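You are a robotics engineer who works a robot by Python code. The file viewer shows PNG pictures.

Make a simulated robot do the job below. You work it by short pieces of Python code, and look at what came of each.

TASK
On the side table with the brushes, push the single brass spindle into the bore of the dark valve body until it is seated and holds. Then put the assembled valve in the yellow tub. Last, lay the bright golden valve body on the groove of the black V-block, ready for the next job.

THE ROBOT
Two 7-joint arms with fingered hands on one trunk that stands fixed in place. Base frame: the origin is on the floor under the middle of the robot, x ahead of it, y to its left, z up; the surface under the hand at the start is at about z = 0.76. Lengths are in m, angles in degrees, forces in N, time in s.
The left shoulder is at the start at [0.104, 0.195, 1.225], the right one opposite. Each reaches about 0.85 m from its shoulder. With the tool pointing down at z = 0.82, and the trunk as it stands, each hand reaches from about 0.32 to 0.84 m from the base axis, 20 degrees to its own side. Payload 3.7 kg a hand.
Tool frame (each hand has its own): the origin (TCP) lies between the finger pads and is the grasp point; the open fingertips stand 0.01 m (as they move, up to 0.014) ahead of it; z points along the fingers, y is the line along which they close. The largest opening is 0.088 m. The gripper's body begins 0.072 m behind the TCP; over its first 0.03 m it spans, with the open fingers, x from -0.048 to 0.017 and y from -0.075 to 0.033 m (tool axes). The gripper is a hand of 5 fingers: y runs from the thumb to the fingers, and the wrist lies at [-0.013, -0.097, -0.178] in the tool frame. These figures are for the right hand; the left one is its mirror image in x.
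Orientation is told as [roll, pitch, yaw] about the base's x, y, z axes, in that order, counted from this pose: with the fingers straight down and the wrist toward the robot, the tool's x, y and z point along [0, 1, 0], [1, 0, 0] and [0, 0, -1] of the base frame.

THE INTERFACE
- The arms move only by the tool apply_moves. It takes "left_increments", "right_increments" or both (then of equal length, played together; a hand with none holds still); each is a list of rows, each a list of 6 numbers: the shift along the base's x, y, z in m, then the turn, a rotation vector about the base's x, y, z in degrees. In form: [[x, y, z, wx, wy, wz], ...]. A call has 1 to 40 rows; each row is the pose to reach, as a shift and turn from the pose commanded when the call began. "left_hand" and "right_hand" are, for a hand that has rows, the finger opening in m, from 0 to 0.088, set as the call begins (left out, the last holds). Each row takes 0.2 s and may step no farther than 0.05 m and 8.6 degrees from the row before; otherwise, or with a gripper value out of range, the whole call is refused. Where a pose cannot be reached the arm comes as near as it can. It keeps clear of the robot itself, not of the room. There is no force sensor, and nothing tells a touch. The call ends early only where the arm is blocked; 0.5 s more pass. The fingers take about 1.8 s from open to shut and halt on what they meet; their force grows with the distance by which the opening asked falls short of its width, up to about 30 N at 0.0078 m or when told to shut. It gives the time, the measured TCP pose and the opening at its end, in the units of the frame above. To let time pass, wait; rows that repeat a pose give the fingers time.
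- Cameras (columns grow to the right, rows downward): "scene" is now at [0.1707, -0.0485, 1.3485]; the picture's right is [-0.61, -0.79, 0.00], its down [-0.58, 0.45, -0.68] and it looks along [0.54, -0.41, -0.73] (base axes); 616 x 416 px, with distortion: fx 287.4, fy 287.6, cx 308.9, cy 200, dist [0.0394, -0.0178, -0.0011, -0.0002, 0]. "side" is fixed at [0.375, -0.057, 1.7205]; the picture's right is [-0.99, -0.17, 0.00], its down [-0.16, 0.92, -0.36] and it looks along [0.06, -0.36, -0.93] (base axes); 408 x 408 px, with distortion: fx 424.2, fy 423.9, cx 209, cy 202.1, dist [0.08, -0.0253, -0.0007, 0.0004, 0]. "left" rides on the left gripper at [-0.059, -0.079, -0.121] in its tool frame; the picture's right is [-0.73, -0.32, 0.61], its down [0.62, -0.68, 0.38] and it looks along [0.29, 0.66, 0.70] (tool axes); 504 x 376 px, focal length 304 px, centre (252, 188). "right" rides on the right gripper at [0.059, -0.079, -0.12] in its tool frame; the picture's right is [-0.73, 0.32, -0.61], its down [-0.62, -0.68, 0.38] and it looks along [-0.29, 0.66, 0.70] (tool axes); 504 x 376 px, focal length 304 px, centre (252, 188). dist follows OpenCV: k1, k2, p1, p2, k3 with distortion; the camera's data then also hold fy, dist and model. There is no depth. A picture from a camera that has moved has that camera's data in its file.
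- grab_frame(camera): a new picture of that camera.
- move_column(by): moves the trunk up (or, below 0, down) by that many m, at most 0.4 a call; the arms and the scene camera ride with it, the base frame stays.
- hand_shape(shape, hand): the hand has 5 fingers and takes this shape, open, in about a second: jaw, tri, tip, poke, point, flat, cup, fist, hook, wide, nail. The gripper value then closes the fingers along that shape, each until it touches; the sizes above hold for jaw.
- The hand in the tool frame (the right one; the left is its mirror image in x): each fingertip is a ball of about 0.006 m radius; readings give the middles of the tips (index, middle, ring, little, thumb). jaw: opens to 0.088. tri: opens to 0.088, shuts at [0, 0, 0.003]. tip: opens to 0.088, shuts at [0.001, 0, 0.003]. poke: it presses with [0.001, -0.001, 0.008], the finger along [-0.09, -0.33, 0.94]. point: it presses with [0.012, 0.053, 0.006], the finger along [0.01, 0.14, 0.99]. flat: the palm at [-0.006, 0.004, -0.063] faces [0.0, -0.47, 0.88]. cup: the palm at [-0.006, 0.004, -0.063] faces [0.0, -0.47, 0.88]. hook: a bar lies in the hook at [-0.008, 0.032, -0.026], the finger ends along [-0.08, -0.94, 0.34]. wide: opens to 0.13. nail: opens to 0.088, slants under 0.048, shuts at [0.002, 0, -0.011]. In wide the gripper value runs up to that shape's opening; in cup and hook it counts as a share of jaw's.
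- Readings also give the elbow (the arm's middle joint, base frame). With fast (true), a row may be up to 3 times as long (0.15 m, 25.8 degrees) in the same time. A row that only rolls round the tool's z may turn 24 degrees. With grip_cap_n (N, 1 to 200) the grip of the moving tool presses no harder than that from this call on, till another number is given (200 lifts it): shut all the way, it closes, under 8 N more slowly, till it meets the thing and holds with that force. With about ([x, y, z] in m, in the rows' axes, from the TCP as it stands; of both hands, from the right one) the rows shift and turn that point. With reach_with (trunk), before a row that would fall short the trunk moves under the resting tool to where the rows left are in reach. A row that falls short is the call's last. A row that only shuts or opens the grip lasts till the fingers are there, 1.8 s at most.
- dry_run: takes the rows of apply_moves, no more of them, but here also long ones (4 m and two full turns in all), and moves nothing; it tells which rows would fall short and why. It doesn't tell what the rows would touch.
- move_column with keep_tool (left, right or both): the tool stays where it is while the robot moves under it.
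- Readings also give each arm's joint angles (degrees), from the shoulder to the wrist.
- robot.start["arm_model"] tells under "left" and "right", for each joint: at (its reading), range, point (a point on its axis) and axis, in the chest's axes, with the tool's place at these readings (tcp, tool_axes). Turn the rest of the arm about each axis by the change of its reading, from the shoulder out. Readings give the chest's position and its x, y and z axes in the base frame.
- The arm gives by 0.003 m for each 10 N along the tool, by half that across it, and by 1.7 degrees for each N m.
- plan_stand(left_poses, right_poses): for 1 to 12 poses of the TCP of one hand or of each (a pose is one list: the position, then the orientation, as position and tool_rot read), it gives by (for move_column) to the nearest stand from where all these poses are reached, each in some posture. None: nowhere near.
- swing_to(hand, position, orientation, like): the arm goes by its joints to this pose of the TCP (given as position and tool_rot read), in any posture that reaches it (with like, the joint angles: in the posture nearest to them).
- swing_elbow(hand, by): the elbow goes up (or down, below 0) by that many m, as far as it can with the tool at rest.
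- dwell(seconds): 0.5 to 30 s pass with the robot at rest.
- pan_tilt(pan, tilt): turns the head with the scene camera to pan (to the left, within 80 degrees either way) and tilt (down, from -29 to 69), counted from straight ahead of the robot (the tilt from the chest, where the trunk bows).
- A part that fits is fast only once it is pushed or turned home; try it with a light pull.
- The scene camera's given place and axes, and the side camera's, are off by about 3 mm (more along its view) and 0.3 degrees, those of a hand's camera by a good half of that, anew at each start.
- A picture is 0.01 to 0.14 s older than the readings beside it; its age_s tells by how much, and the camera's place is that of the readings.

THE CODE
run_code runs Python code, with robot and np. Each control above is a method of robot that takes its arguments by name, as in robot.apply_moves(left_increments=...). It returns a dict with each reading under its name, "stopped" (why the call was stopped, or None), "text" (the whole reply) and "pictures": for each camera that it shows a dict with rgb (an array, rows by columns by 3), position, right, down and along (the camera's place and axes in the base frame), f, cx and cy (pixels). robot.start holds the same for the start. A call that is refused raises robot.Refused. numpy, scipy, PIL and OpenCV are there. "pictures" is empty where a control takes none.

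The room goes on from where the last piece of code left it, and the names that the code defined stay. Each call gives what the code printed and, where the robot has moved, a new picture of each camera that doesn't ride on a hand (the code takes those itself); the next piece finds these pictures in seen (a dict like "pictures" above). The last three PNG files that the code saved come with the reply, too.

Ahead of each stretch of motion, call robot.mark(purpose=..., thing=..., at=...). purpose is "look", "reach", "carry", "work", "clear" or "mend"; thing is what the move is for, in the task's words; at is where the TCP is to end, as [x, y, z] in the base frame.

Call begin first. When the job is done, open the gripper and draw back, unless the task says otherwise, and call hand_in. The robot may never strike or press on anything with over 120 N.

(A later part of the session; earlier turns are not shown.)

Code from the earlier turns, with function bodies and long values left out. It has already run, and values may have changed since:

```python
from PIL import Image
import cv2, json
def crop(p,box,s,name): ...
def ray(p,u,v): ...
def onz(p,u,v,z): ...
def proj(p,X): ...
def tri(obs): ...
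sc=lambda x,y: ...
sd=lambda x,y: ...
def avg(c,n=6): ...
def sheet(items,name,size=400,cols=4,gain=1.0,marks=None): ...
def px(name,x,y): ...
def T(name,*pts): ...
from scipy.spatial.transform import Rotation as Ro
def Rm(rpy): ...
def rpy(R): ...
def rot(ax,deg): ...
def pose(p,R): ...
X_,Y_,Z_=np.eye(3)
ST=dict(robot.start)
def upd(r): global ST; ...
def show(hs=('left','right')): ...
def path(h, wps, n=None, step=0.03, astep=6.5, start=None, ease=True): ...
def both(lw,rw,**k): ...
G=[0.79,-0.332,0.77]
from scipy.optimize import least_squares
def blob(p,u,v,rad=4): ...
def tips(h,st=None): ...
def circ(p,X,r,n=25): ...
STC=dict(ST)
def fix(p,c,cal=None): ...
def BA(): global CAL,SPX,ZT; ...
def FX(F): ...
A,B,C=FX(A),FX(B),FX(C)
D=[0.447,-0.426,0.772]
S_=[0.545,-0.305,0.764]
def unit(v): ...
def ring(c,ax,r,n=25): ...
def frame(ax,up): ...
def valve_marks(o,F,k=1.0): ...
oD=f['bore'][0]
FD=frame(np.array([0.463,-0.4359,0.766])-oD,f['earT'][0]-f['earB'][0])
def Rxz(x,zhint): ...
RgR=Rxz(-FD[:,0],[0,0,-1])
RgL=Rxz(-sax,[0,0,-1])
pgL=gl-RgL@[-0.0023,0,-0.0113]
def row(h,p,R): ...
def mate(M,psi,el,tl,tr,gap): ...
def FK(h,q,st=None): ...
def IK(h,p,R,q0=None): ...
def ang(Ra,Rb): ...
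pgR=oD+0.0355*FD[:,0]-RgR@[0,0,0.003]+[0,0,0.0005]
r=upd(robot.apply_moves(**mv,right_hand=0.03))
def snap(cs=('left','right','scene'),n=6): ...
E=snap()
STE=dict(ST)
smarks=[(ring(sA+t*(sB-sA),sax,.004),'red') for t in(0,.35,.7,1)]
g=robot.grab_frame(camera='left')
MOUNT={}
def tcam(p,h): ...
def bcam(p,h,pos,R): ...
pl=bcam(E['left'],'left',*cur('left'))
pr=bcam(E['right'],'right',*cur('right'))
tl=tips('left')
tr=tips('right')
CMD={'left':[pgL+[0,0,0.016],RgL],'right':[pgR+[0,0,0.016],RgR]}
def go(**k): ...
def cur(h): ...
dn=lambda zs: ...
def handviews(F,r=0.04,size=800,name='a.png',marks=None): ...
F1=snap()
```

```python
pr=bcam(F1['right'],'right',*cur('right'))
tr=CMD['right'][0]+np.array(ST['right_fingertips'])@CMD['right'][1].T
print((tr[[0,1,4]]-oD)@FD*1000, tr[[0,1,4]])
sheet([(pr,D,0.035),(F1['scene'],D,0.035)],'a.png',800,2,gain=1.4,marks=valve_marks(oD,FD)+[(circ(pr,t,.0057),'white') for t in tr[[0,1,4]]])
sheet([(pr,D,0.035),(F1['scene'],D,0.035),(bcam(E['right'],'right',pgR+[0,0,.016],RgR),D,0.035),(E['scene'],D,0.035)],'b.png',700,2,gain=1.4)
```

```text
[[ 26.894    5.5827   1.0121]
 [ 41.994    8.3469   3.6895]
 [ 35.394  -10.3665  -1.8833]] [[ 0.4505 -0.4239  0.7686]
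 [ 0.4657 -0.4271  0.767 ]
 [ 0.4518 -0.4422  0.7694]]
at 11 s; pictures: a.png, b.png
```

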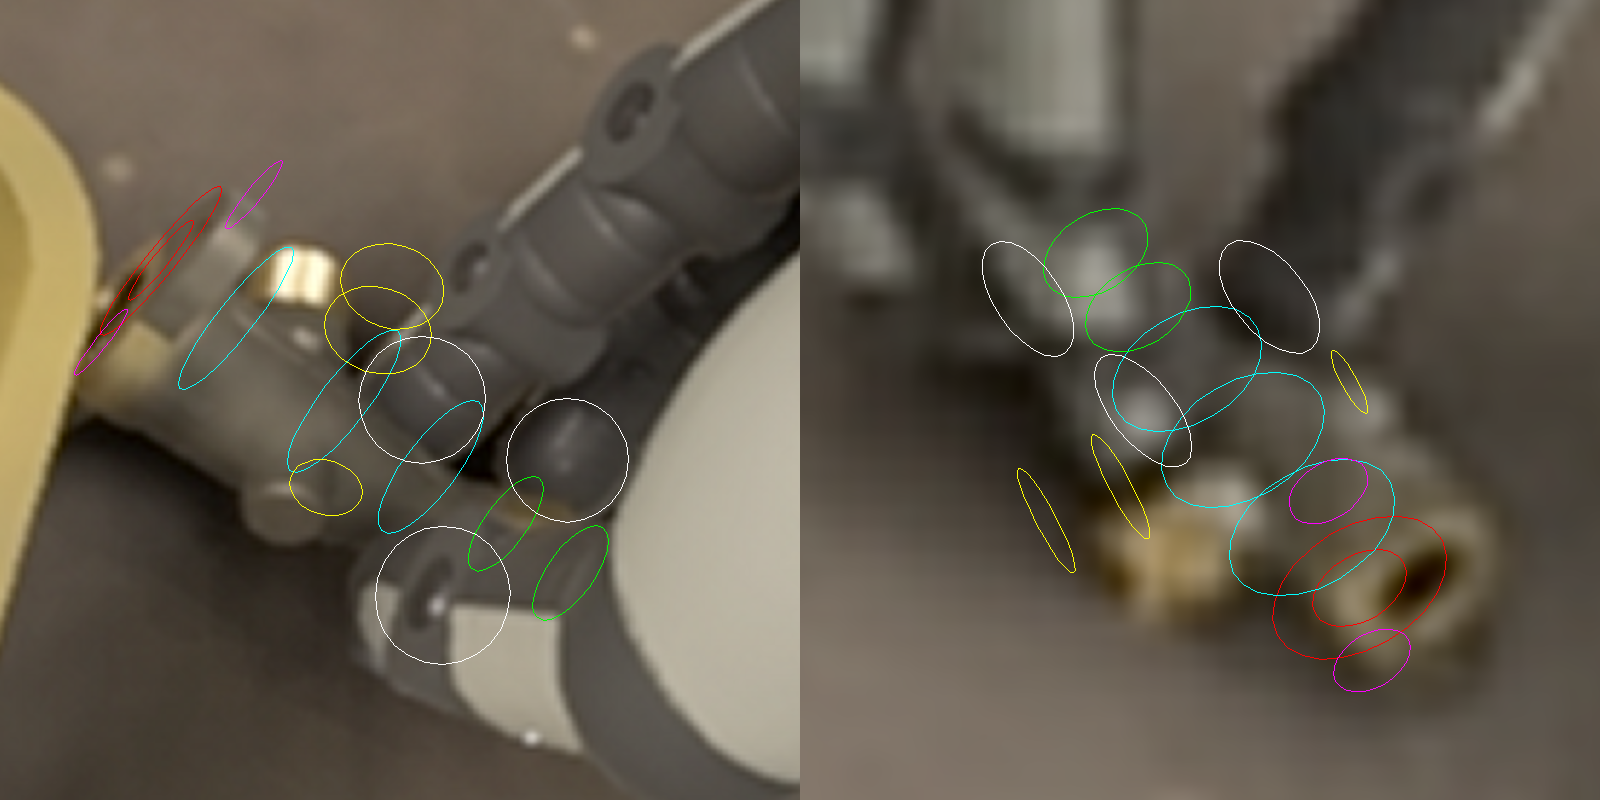

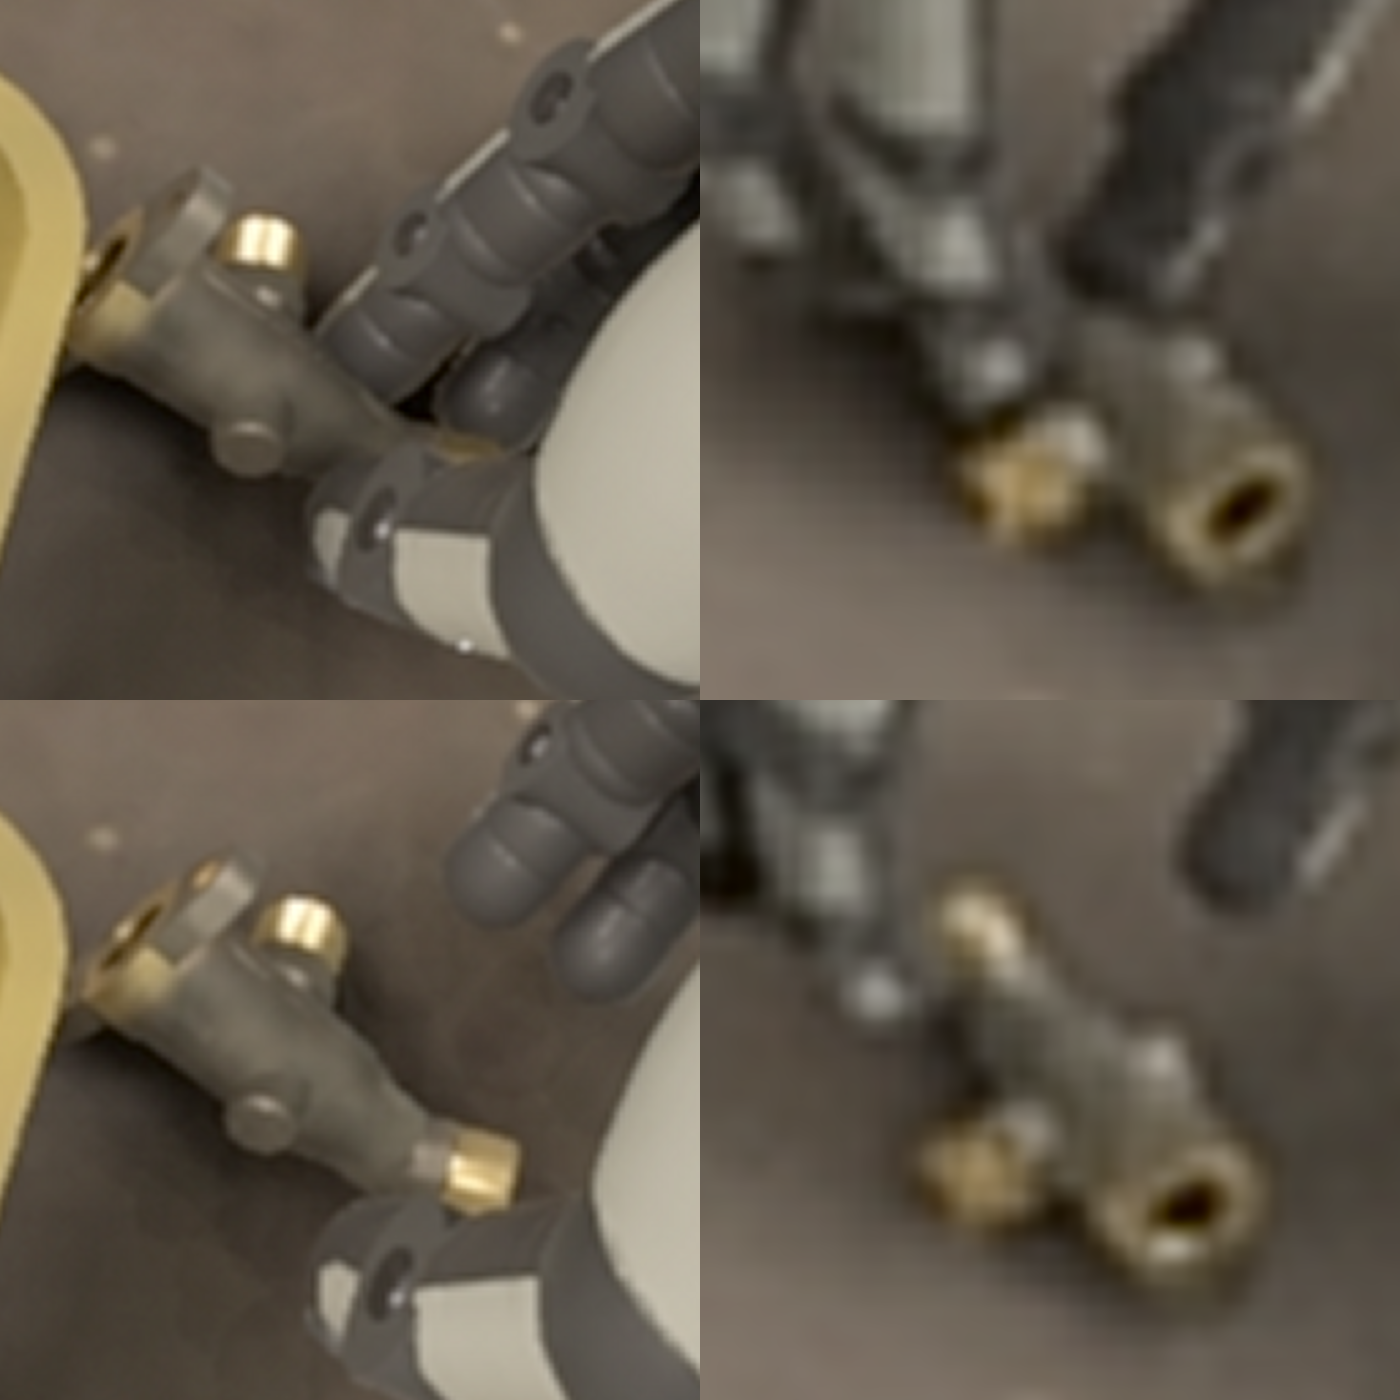

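```python
robot.mark(purpose='carry',thing='brass spindle and dark valve body',at=[0.57,-0.28,0.87])
zs=[.006,.014,.022,.030,.038]
go(left_increments=dn(zs),right_increments=dn(zs)); show()
print(ST['left_fingertips'],ST['right_fingertips'])
F2=snap(); handviews(F2)
sheet([(F2['scene'],np.array(D)+[0,0,.038],0.04),(F2['scene'],np.array(S_)+[0,0,.038],0.04)],'b.png',700,2,gain=1.4)
```

```text
t 12.9 stopped None
left [0.5546, -0.2939, 0.7896] [0.4, -0.1, -45.6] 0.0019 nail J [92.6, -12.9, -90.9, 78.2, 36.3, -65.1, 52.3] elb [0.4758, 0.0927, 0.9856]
right [0.4569, -0.4331, 0.8084] [12.0, -0.2, 65.1] 0.0004 tri J [-2.1, 117.2, -25.3, 98.7, -3.1, 48.1, 67.6] elb [0.2796, -0.4938, 1.228]
[[-0.0046, 0.0067, -0.0114], [0.0074, -0.0016, -0.0485], [0.0213, -0.0043, -0.0531], [0.0304, -0.0044, -0.0576], [-0.0019, -0.0085, -0.0104]] [[0.0073, 0.0003, 0.0044], [-0.0085, 0.0031, 0.0026], [-0.0212, -0.0059, -0.0479], [-0.031, -0.0075, -0.0533], [-0.0003, -0.0037, 0.0018]]
at 13 s; pictures: scene, side, a.png, b.png
```

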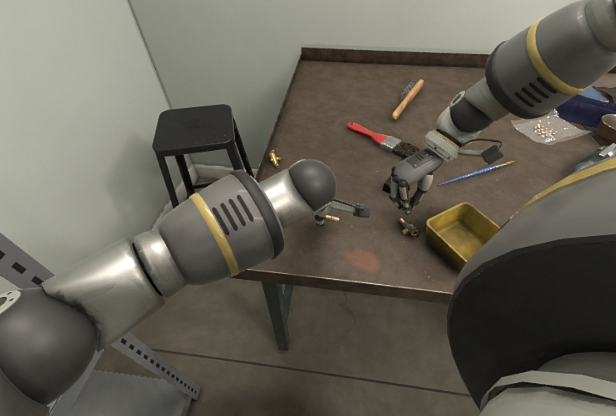

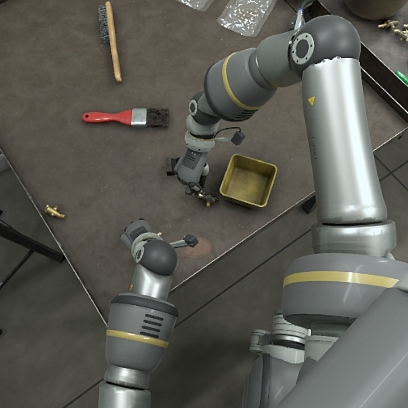

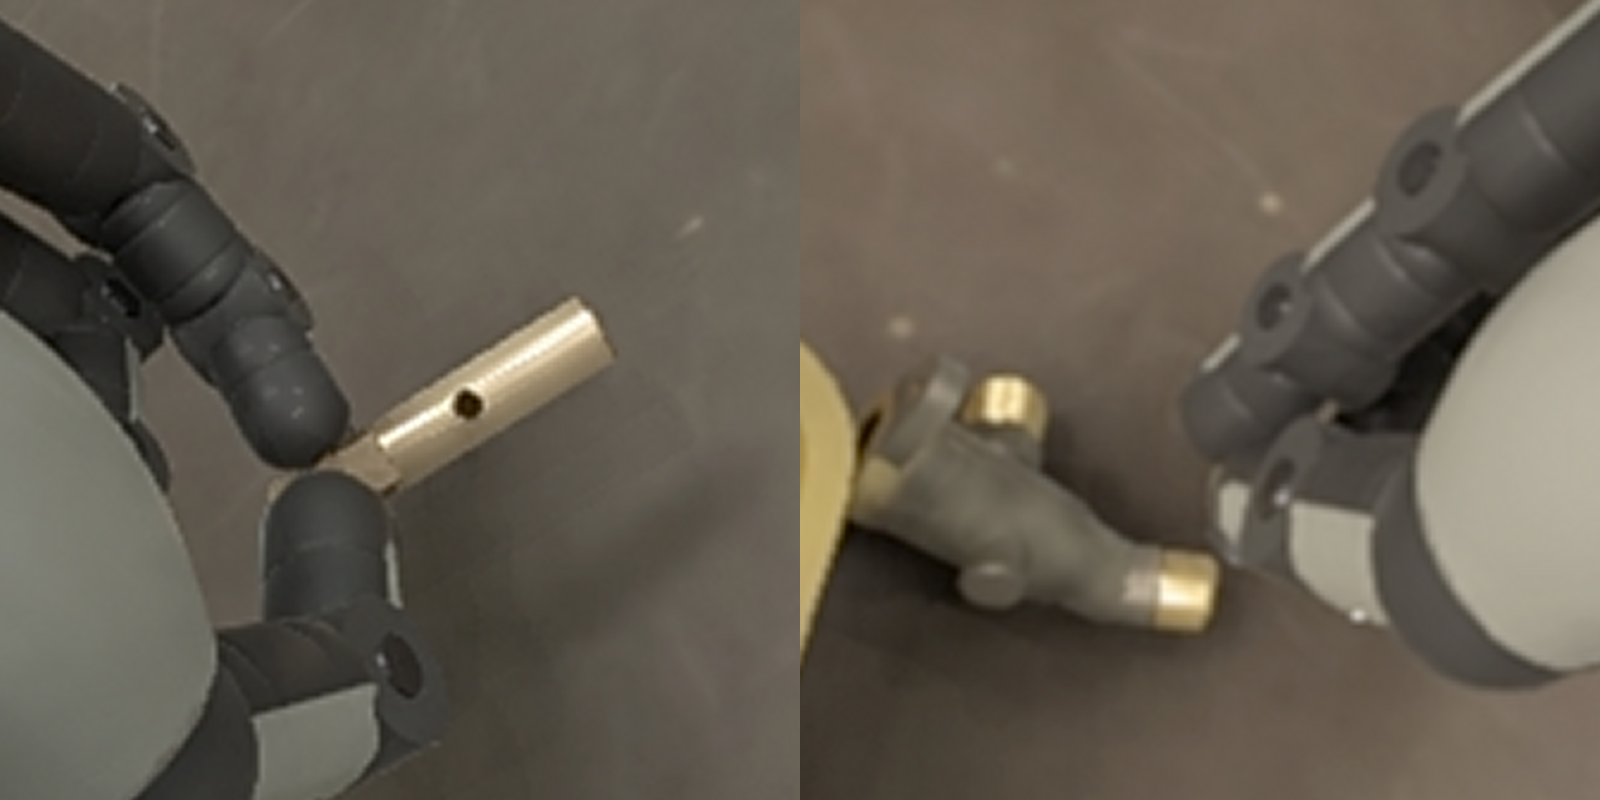

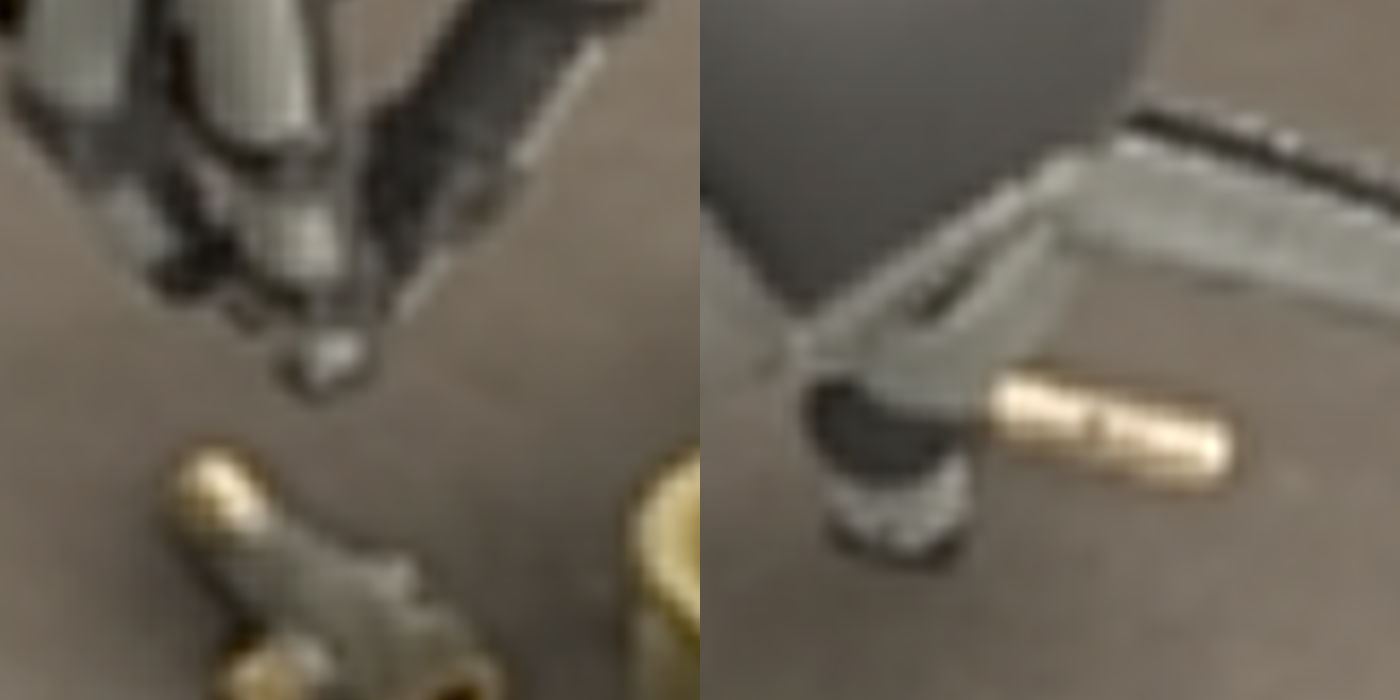

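```python
def enh(p,lo=25,hi=150,g=1.0):
    q=dict(p); q['rgb']=(np.clip((p['rgb'].astype(float)-lo)/(hi-lo),0,1)**(1/g)*255).astype(np.uint8); return q
F2b=snap(('right','scene','side','left'),12)
Er=bcam(E['right'],'right',pgR+[0,0,.016],RgR)
sheet([(enh(Er),D,0.032),(enh(C['right']),D,0.032),(enh(B['right']),D,0.032),(enh(E['scene']),D,0.032)],'a.png',750,2)
F2r=bcam(F2b['right'],'right',*cur('right'))
D2=[0.444,-0.427,0.771]
sheet([(enh(F2r),D2,0.034),(enh(F2b['scene']),D2,0.034)],'b.png',750,2)
sheet([(enh(B['left'],10,200),G,0.035),(enh(B['scene'],10,230),G,0.035),(enh(A['right'],10,230),G,0.035),(enh(A['side'],10,230),G,0.035)],'c.png',600,2)
```

```text
at 13 s; pictures: a.png, b.png, c.png
```

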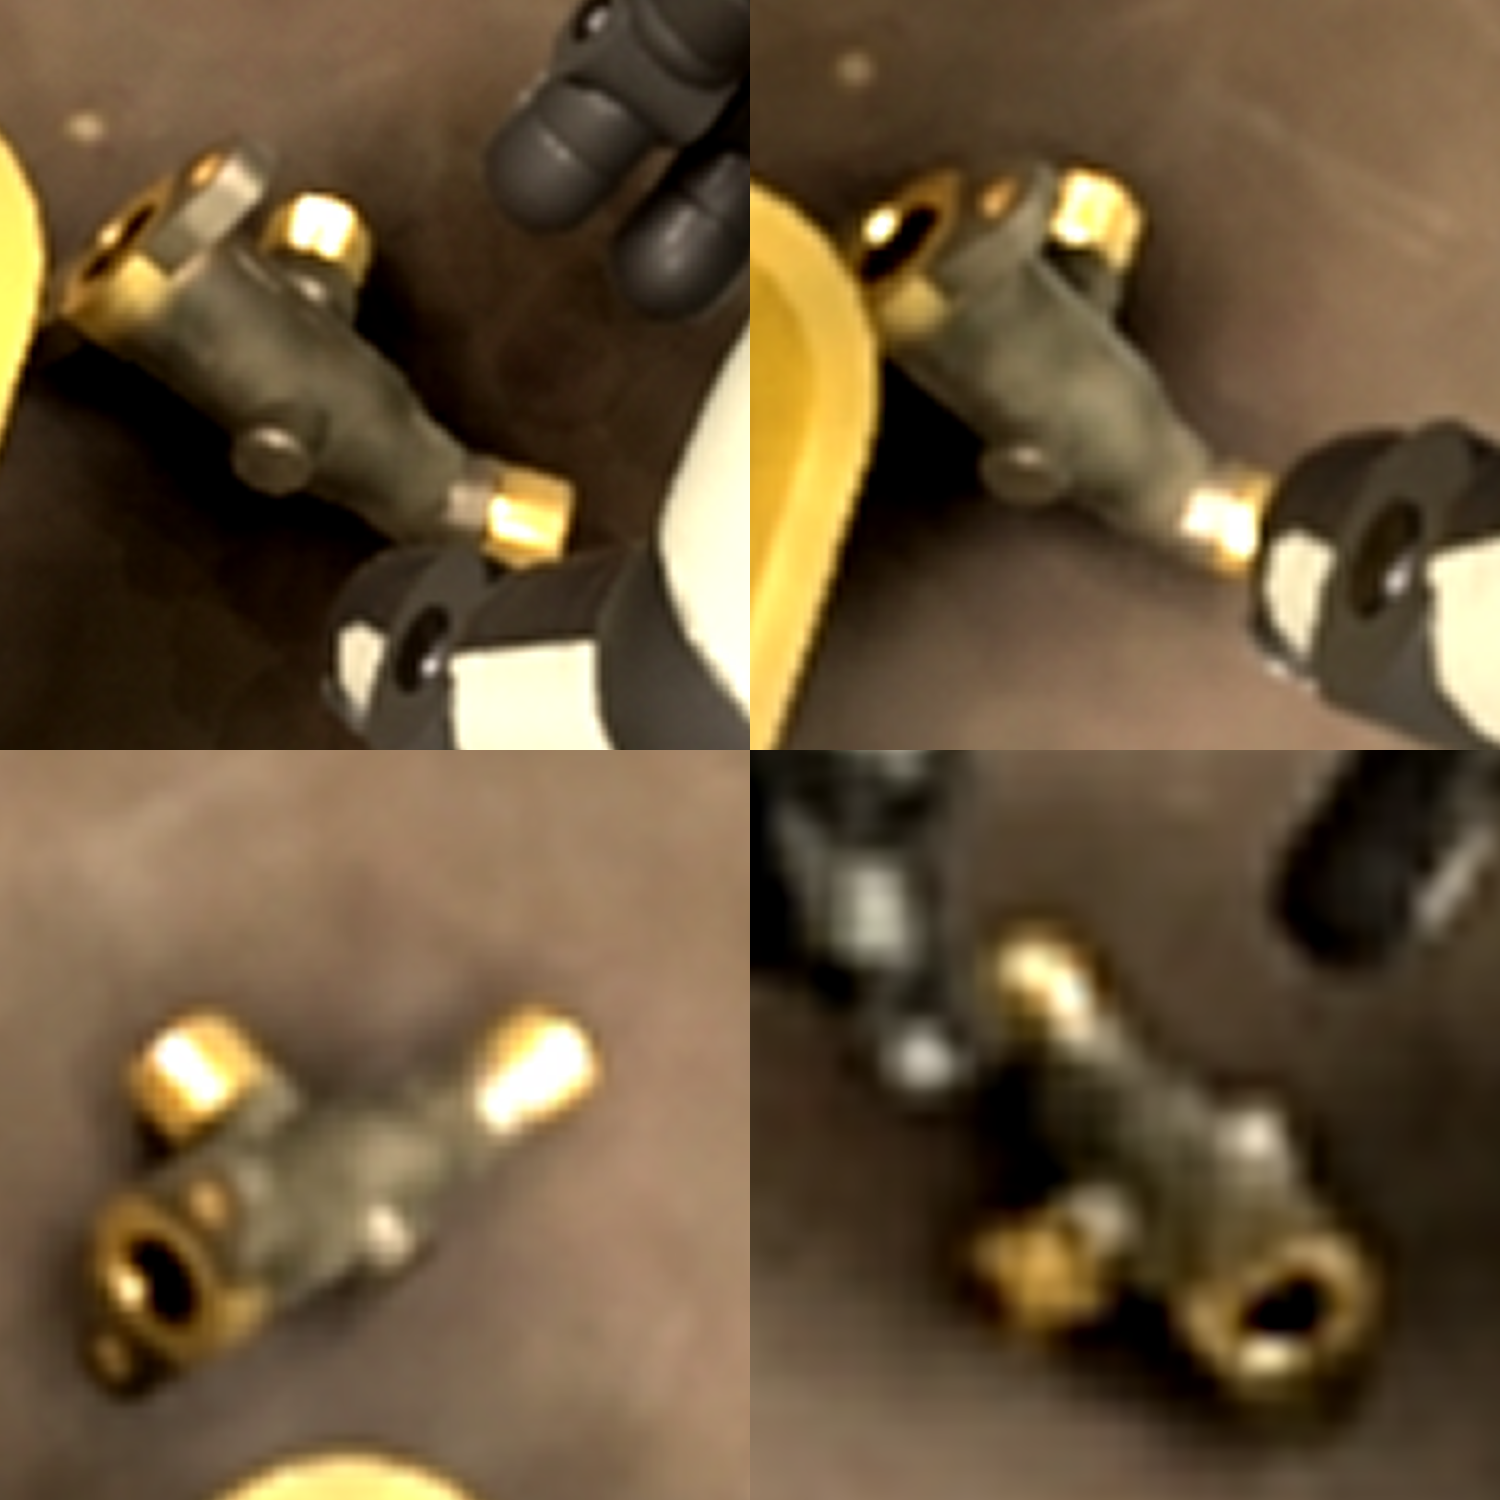

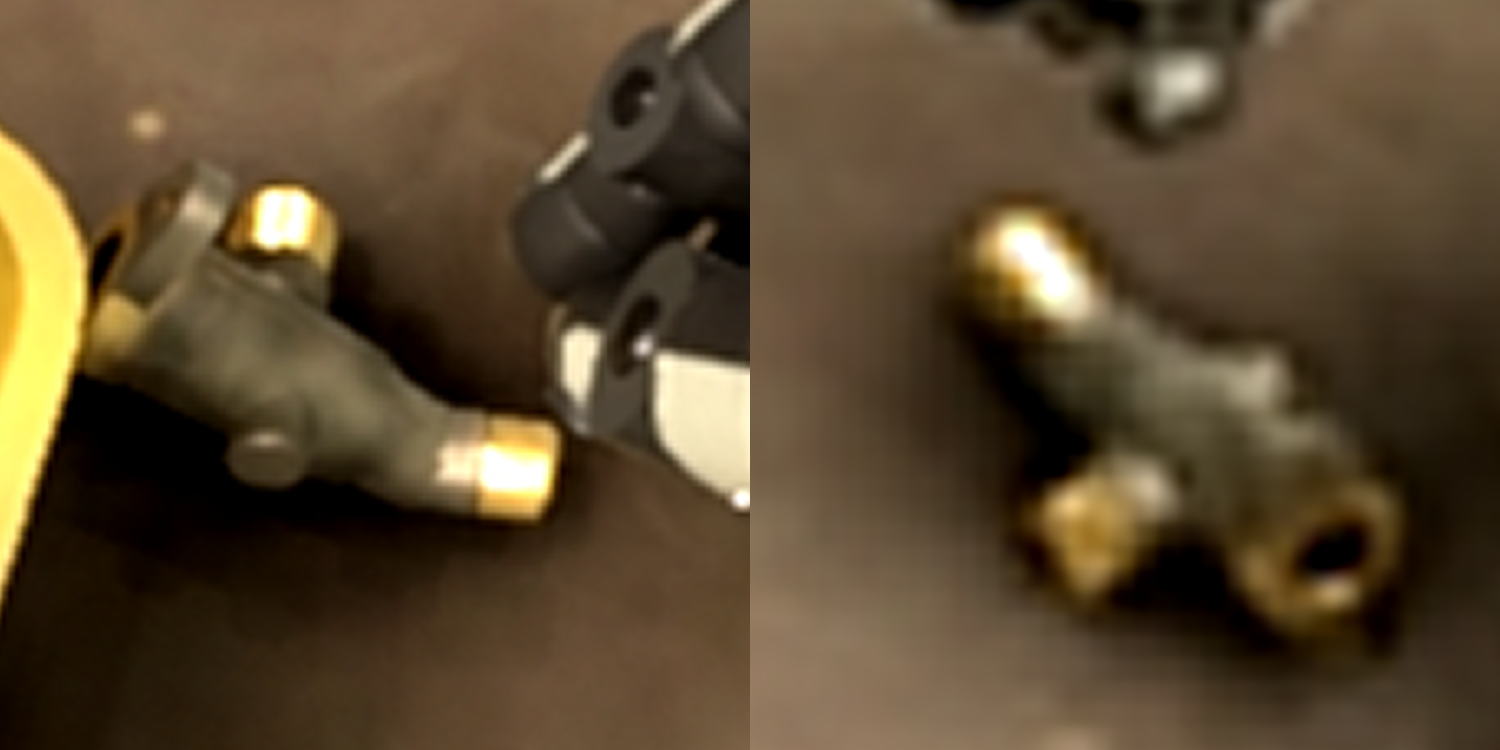

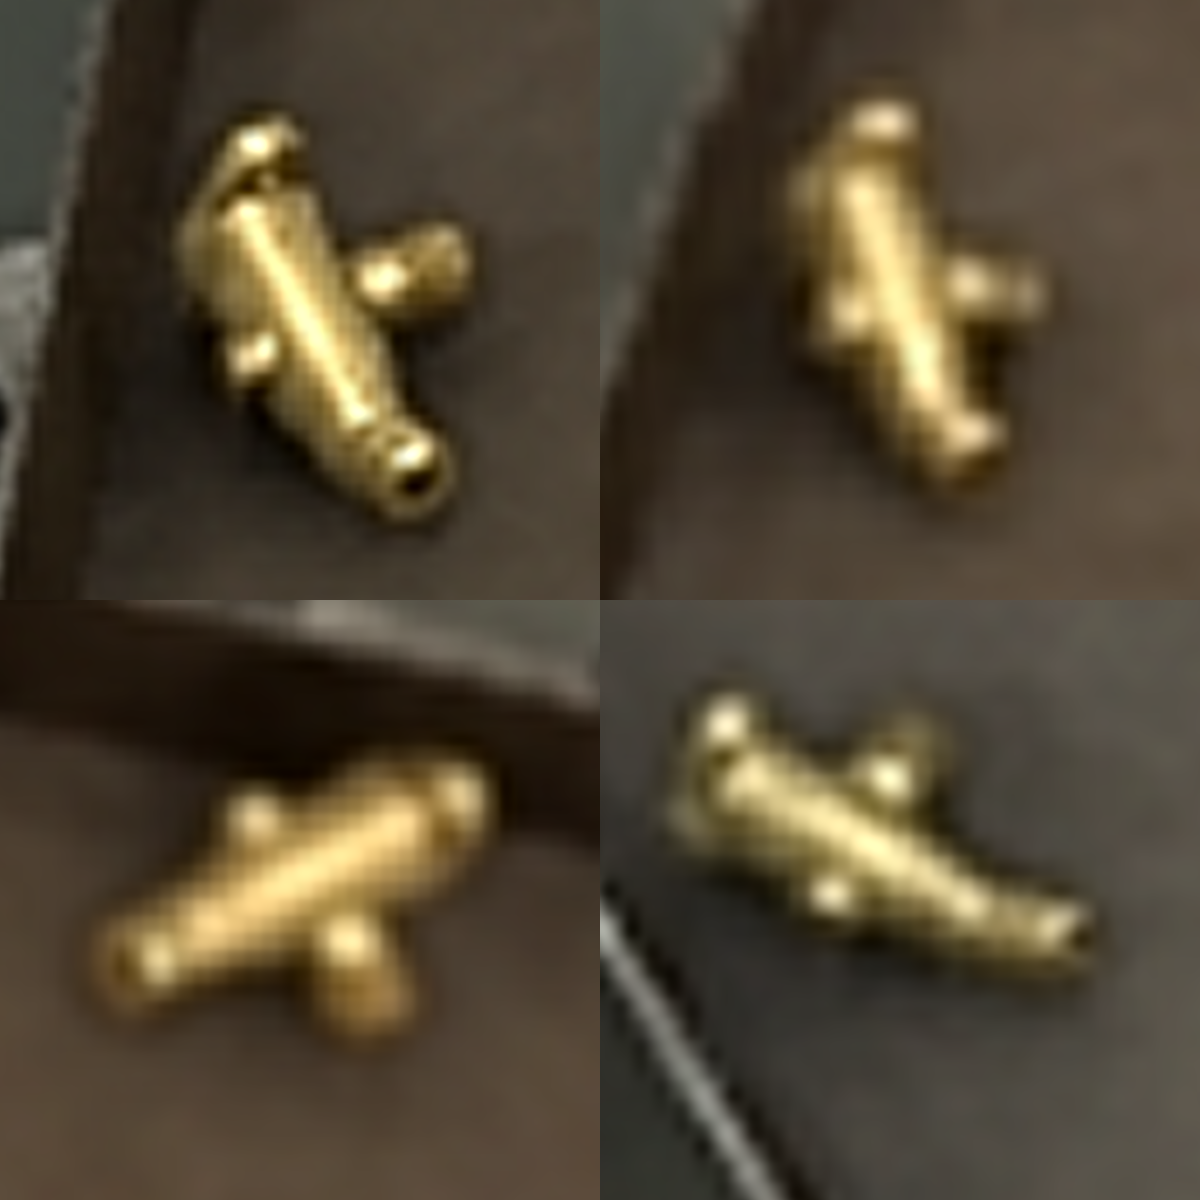

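```python
pts0=[('bore',(122,243),1),('earT',(203,172),1),('boss',(272,458),1),('port',(318,237),.6),('noz',(527,517),1),
('bore',(903,238),1),('earT',(997,197),1),('boss',(1022,475),1),('port',(1093,217),.6),
('bore',(155,1278),.7),('earT',(210,1200),.7),('earB',(115,1358),.7),('boss',(390,1245),.4),('port',(197,1075),.7),('noz',(537,1068),.7),
('bore',(1275,1315),.4),('port',(1035,1280),.4),('noz',(1035,985),.4),('boss',(1265,1130),.3)]
sil0=[(360,338),(395,378),(150,362),(225,420),(1100,318),(1155,380),(905,370),(975,440)]
pts1=[('bore',(100,262),.7),('earT',(160,210),.4),('boss',(266,459),1),('port',(283,226),.6),('noz',(518,468),1),('bore',(1330,555),.4),('port',(1090,535),.4),('noz',(1015,255),.4),('boss',(1268,370),.3)]
sil1=[(335,318),(385,355),(140,388),(220,432)]
O=[([(n,ray(*px(s,*q)),w) for n,q,w in a],[ray(*px(s,*q)) for q in b]) for s,a,b in(('a.png',pts0,sil0),('b.png',pts1,sil1))]
def mdl(m): return dict(bore=np.zeros(3),earT=np.array([m[0],0,m[1]]),earB=np.array([m[0],0,-m[1]]),boss=np.array([m[2],-m[3],m[4]]),port=np.array([m[5],m[6],m[7]]),noz=np.array([m[8],m[9],m[10]]))
def linedist(o,d,p,a): n=np.cross(d,a); return abs((o-p)@n)/np.linalg.norm(n)
def res(x):
    m=mdl(x[12:]/1000); r=[]
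    for k in(0,1):
        o=oD+x[6*k:6*k+3]/1000; F=Ro.from_rotvec(x[6*k+3:6*k+6],degrees=True).as_matrix()@FD
        for n,(c,d),w in O[k][0]: r+=list(np.cross(o+F@m[n]-c,d)*1000*w)
        for c,d in O[k][1]: r.append(linedist(c,d,o,F[:,0])*1000-x[23])
    # same resting tilt and height in both poses
    F0=Ro.from_rotvec(x[3:6],degrees=True).as_matrix()@FD;F1_=Ro.from_rotvec(x[9:12],degrees=True).as_matrix()@FD
    r+=list((F0[2]-F1_[2])*50)+[x[2]-x[8],x[16]*.3,x[19]*.3,x[21]*.3]
    return np.array(r)
s=least_squares(res,np.r_[np.zeros(12),1,11,21,10,0,16,14,0,43,0,3,7.5]); x=s.x
print(np.round(x,1),np.sqrt(np.mean(s.fun**2))); VM=mdl(x[12:]/1000); print(VM)
o0=oD+x[:3]/1000;F0=Ro.from_rotvec(x[3:6],degrees=True).as_matrix()@FD
o1=oD+x[6:9]/1000;F1v=Ro.from_rotvec(x[9:12],degrees=True).as_matrix()@FD
print(o0,F0,o1,F1v,sep='\n'); RB=x[23]/1000
def valve_marks(o,F):
    M=[]; ax,py,up=F.T
    for a,r,col in[(0,.004,'red'),(0,.008,'red'),(.008,RB,'cyan'),(.018,RB,'cyan'),(.028,RB,'cyan'),(.036,.005,'cyan')]: M.append((ring(o+a*ax,ax,r),col))
    na=F@unit([np.cos(.38),0,np.sin(.38)])
    for d in(-.003,.003): M.append((ring(o+F@VM['noz']+d*na,na,.0045),'lime')); M.append((ring(o+F@VM['port']+d*py,py,.0045),'yellow'))
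    M.append((ring(o+F@VM['boss'],py,.003),'yellow'))
    for n in('earT','earB'): M.append((ring(o+F@VM[n],ax,.0035),'magenta'))
    return M
sheet([(enh(Er),D,0.032),(enh(C['right']),D,0.032),(enh(B['right']),D,0.032),(enh(E['scene']),D,0.032)],'a2.png',750,2,marks=valve_marks(o0,F0))
sheet([(enh(F2r),D2,0.034),(enh(F2b['scene']),D2,0.034)],'b2.png',750,2,marks=valve_marks(o1,F1v))
```

```text
[ 0.  -0.5  0.   2.3  4.  -2.7 -6.1 -3.8  0.2  2.1  4.   6.  -0.4 10.6
 20.   8.4  0.1 15.  14.9  1.4 42.5  0.7  5.2  6.5] 0.25314245690718906
{'bore': array([0., 0., 0.]), 'earT': array([-0.0004,  0.    ,  0.0106]), 'earB': array([-0.0004,  0.    , -0.0106]), 'boss': array([ 0.02  , -0.0084,  0.0001]), 'port': array([0.015 , 0.0149, 0.0014]), 'noz': array([0.0425, 0.0007, 0.0052])}
[ 0.4245 -0.4185  0.7753]
[[ 0.849   0.352   0.3941]
 [-0.442   0.8818  0.1647]
 [-0.2895 -0.3141  0.9042]]
[ 0.4184 -0.4218  0.7754]
[[ 0.9063  0.2162  0.3631]
 [-0.3095  0.9247  0.2217]
 [-0.2879 -0.3133  0.905 ]]
at 13 s; pictures: a2.png, b2.png
```

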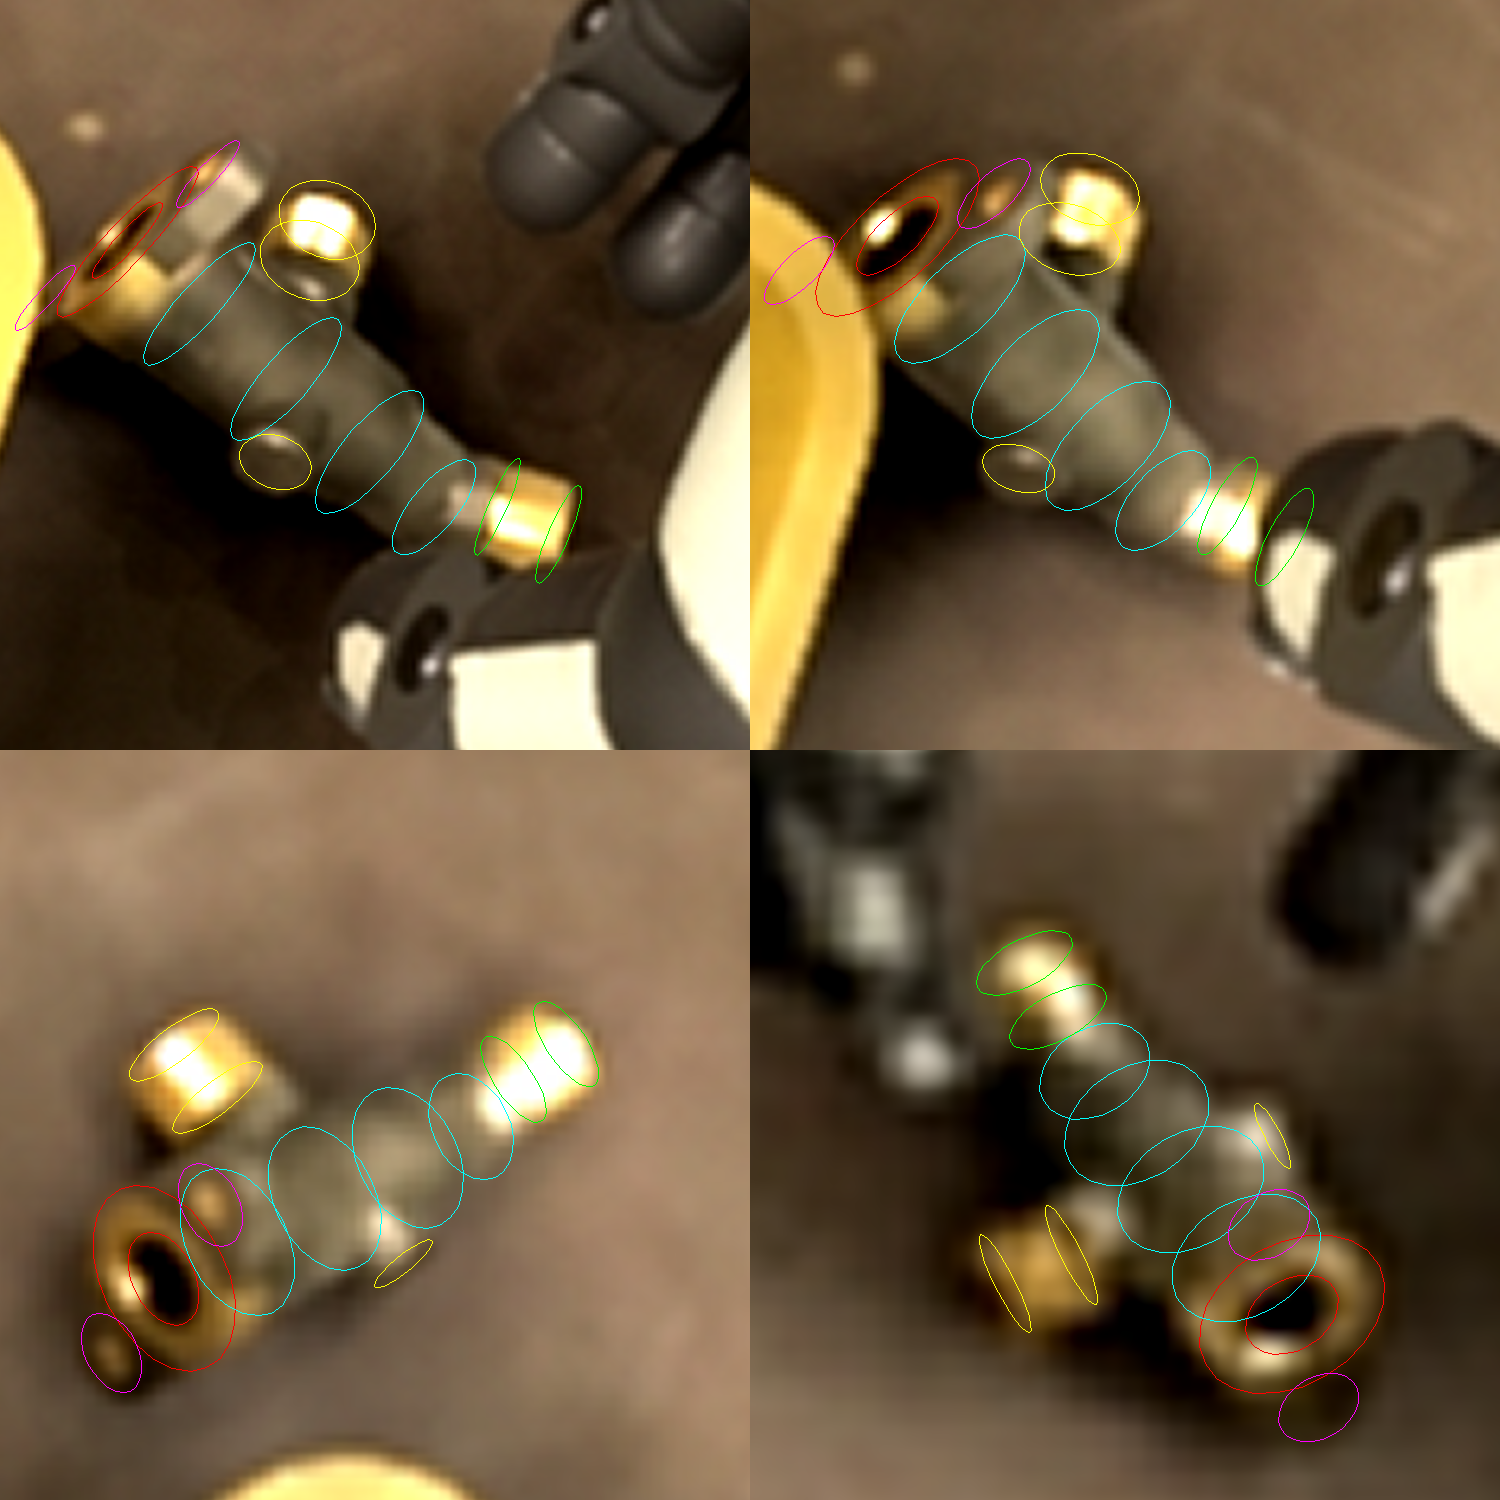

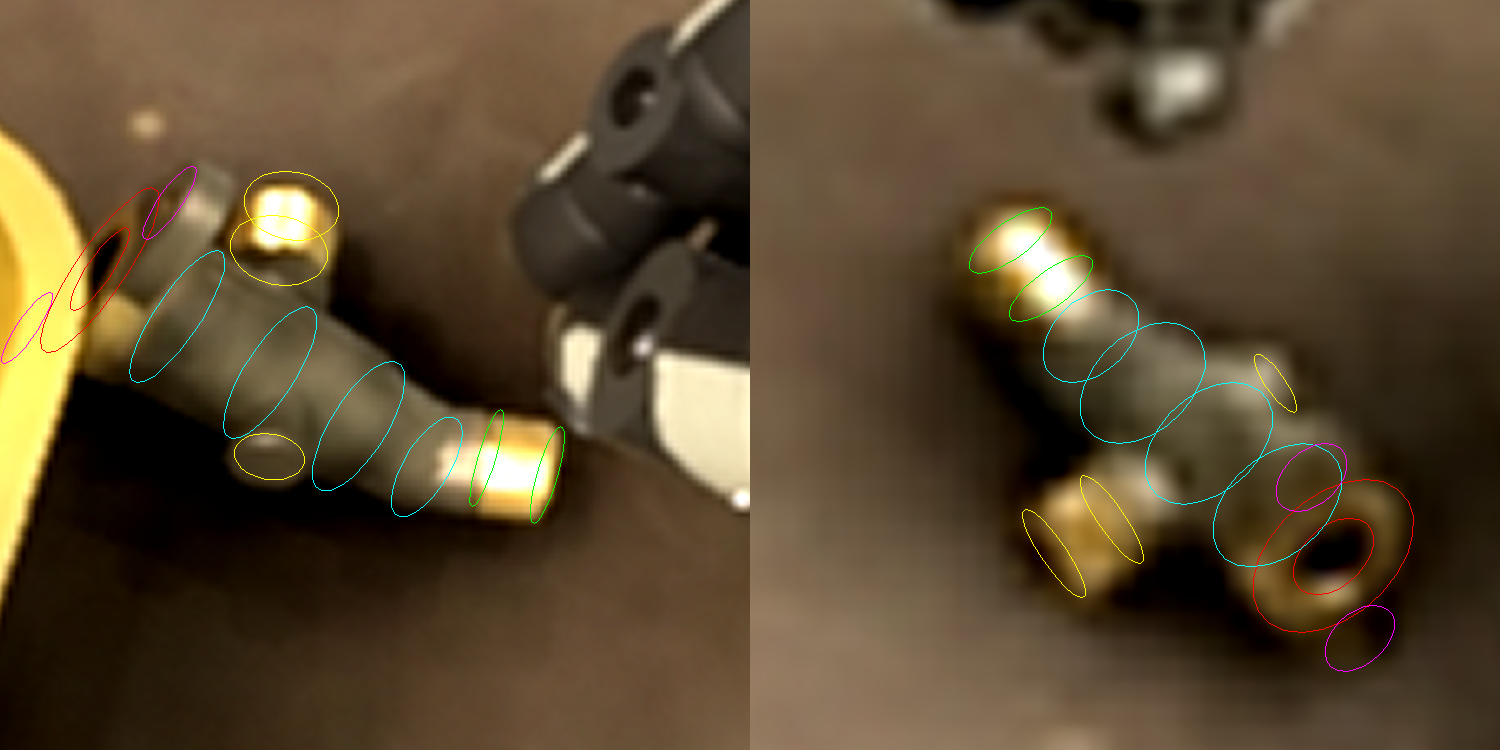

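```python
def outline_tub(p,z,seed):
    hsv=cv2.cvtColor(p['rgb'],cv2.COLOR_RGB2HSV); rgb=p['rgb'].astype(int)
    m=((rgb[...,1]-rgb[...,2]>28)&(hsv[...,0]>17)&(hsv[...,0]<35)).astype(np.uint8); m=cv2.morphologyEx(m,cv2.MORPH_OPEN,np.ones((3,3)))
    n,lab=cv2.connectedComponents(m); u,v=proj(p,seed)[0].round().astype(int)
    k=1+np.argmax([(lab==i).sum() for i in range(1,n)])
    c=max(cv2.findContours((lab==k).astype(np.uint8),cv2.RETR_EXTERNAL,cv2.CHAIN_APPROX_NONE)[0],key=len)[:,0]
    return np.array([onz(p,a,b,z) for a,b in c])
import matplotlib; matplotlib.use('Agg'); import matplotlib.pyplot as plt
fig,axs=plt.subplots(1,2,figsize=(15,7.5))
for ax_,z in zip(axs,(0.803,0.809)):
    for p,c in((B['right'],'r'),(C['right'],'g'),(Er,'b'),(B['scene'],'k'),(A['right'],'m')):
        o=outline_tub(p,z,[0.37,-0.47,0.78]); ax_.plot(o[:,0],o[:,1],c+'.',ms=2)
    ax_.set_aspect('equal'); ax_.grid(); ax_.set_xlim(.27,.47); ax_.set_ylim(-.58,-.38)
ax,py,up=F1v.T
yawv=np.degrees(np.arctan2(ax[0],-ax[1])); print(yawv)
Rg2=Rm([0,0,yawv-4])@rot(Y_,12)@rot(X_,10); print(Rg2, rpy(Rg2),'wrist',Rg2@[-0.013,-0.097,-0.178])
pe=o1+F1v@[0.015,0.023,0.0014]; pe[2]=0.7672
pg2=pe-Rg2@[0,0.018,0.0035]; print(pg2)
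for w in(0.018,0.0232):
    t=pg2+np.array([[0.0066,w,0.004],[-0.007,w,0.003],[0,-w-.0005,0.0033]])@Rg2.T; print(t,(t-o1)@F1v*1000,sep='\n')
    axs[1].plot(t[:,0],t[:,1],'o')
th=pg2+np.array([[0,-.024,0.003],[0,-.034,-0.012],[-0.003,-.04,-0.035],[-0.005,-.04,-0.06]])@Rg2.T; print(th); axs[1].plot(th[:,0],th[:,1],'c-x')
plt.tight_layout(); plt.savefig('a.png',dpi=80); plt.close()
```

```text
Traceback (most recent call last):
  File "code25", line 9, in <module>
    import matplotlib; matplotlib.use('Agg'); import matplotlib.pyplot as plt
    ^^^^^^^^^^^^^^^^^
ModuleNotFoundError: No module named 'matplotlib'
at 13 s; pictures: none, as the robot has not moved
```

```python
from PIL import ImageDraw
def topview(sets,box,name,size=900):
    im=Image.new('RGB',(size,size),'white'); d=ImageDraw.Draw(im); x0,y0,w=box
    m=lambda p:((p[0]-x0)/w*size,size-(p[1]-y0)/w*size)
    for g in np.arange(np.ceil(x0*50)/50,x0+w,.02): d.line([m((g,y0)),m((g,y0+w))],fill='#ddd'); d.text((m((g,y0))[0],size-12),'%.2f'%g,fill='black')
    for g in np.arange(np.ceil(y0*50)/50,y0+w,.02): d.line([m((x0,g)),m((x0+w,g))],fill='#ddd'); d.text((0,m((x0,g))[1]),'%.2f'%g,fill='black')
    for P_,c,r in sets:
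        for p in np.atleast_2d(P_):
            a,b=m(p); q=max(1,r/w*size); d.ellipse([a-q,b-q,a+q,b+q],outline=c)
    im.save(name)
sets=[(outline_tub(p,0.807,[0.37,-0.47,0.78]),c,0) for p,c in((B['right'],'red'),(C['right'],'green'),(Er,'blue'),(B['scene'],'black'),(A['right'],'magenta'))]
ax,py,up=F1v.T
yawv=np.degrees(np.arctan2(ax[0],-ax[1])); print(yawv)
Rg2=Rm([0,0,yawv-4])@rot(Y_,12)@rot(X_,10); print(Rg2, rpy(Rg2),'wrist',Rg2@[-0.013,-0.097,-0.178])
pe=o1+F1v@[0.015,0.023,0.0014]; pe[2]=0.7672
pg2=pe-Rg2@[0,0.018,0.0035]; print(pg2)
for w in(0.018,0.0232):
    t=pg2+np.array([[0.0066,w,0.004],[-0.007,w,0.003],[0,-w-.0005,0.0033]])@Rg2.T; print(t,(t-o1)@F1v*1000,sep='\n')
    sets.append((t,'orange',.006))
th=pg2+np.array([[0,-.034,-0.012],[-0.003,-.04,-0.035],[-0.005,-.04,-0.06]])@Rg2.T; print(th); sets.append((th,'cyan',.009))
sets+=[(m,'gray',0) for m,c in valve_marks(o1,F1v)]
topview(sets,(.28,-.58,.22),'a.png')
```

```text
71.1472730704388
[[-0.9014  0.3492 -0.2561]
 [ 0.3799  0.9215 -0.0805]
 [ 0.2079 -0.1699 -0.9633]] [12.1796  9.7793 69.2468] wrist [ 0.0234 -0.08    0.1852]
[ 0.432  -0.4212  0.7736]
[[ 0.4314 -0.4024  0.7681]
 [ 0.4439 -0.4075  0.7662]
 [ 0.4247 -0.4385  0.7736]]
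[[  7.8744  23.037    2.4266]
 [ 21.3269  21.6243   4.1566]
 [ 11.4608 -13.487   -2.9986]]
[[ 0.4332 -0.3976  0.7672]
 [ 0.4457 -0.4027  0.7653]
 [ 0.4229 -0.4433  0.7745]]
[[  8.2914  28.1375   3.3492]
 [ 21.7439  26.7248   5.0791]
 [ 11.0438 -18.5875  -3.9211]]
[[ 0.4232 -0.4515  0.791 ]
 [ 0.4297 -0.4564  0.8135]
 [ 0.4379 -0.4551  0.8372]]
at 13 s; pictures: a.png
```

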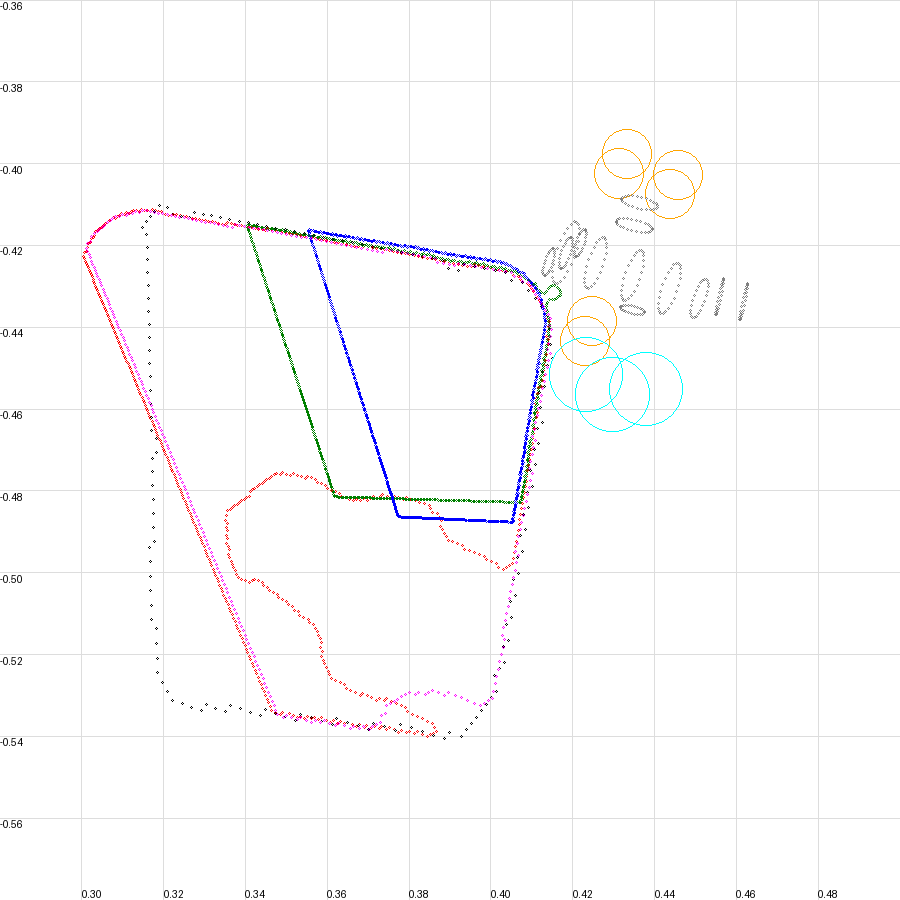

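```python
Rg2=Rm([0,0,yawv-4])@rot(Y_,11)@rot(X_,9)
pe=o1+F1v@[0.015,0.0225,0.001]; pe[2]=0.7664
pg2=pe-Rg2@[0,0.0178,0.0035]
t=pg2+np.array([[0.0066,.0232,0.004],[-0.007,.0232,0.003],[0,-.0237,0.0033]])@Rg2.T; print(pg2,t,(t-o1)@F1v*1000,sep='\n')
robot.mark(purpose='mend',thing='dark valve body',at=[float(a) for a in pg2])
rows=path('right',[(pg2-Rg2[:,2]*0.03+[0.002,0,0],Rg2),(pg2,Rg2)],n=9)
print(np.round(rows,4))
go(right_increments=rows,right_hand=0.035); show(('right',)); print(ST['right_fingertips'])
G1=snap(('right','scene'))
pr=bcam(G1['right'],'right',*cur('right')); tr=CMD['right'][0]+np.array(ST['right_fingertips'])@CMD['right'][1].T
sheet([(enh(pr),D2,0.036),(enh(G1['scene']),D2,0.036)],'a.png',800,2,marks=valve_marks(o1,F1v)+[(circ(pr,t,.0057),'white') for t in tr[[0,1,4]]])
```

```text
[ 0.4317 -0.4216  0.7725]
[[ 0.433  -0.398   0.7663]
 [ 0.4455 -0.4031  0.7647]
 [ 0.4224 -0.4437  0.773 ]]
[[  8.5064  28.0484   2.4342]
 [ 21.9187  26.5397   4.3821]
 [ 11.166  -18.5667  -5.5424]]
[[-0.0016  0.0014 -0.0008 -0.8851  0.2515  0.4004]
 [-0.0049  0.0041 -0.0023 -2.6378  0.7495  1.1932]
 [-0.0083  0.0069 -0.0042 -4.4901  1.2758  2.0311]
 [-0.0116  0.0091 -0.0074 -6.3425  1.8021  2.869 ]
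 [-0.0148  0.0106 -0.0119 -8.1948  2.3284  3.707 ]
 [-0.0179  0.0117 -0.0174 -8.5651  2.4336  3.8744]
 [-0.021   0.0122 -0.0241 -8.5651  2.4336  3.8744]
 [-0.0236  0.0116 -0.0326 -8.5651  2.4336  3.8744]
 [-0.0249  0.0113 -0.0366 -8.5651  2.4336  3.8744]]
t 15.0 stopped None
right [0.4325, -0.422, 0.7746] [11.1, 8.4, 68.9] 0.0346 tri J [-9.0, 120.8, -23.5, 105.4, -7.5, 36.0, 68.3] elb [0.3095, -0.4874, 1.2315]
[[0.0087, 0.0234, 0.0032], [-0.0076, 0.023, 0.0028], [-0.02, -0.0065, -0.0463], [-0.0304, -0.0068, -0.0522], [-0.0003, -0.024, 0.0029]]
at 15 s; pictures: scene, side, a.png
```

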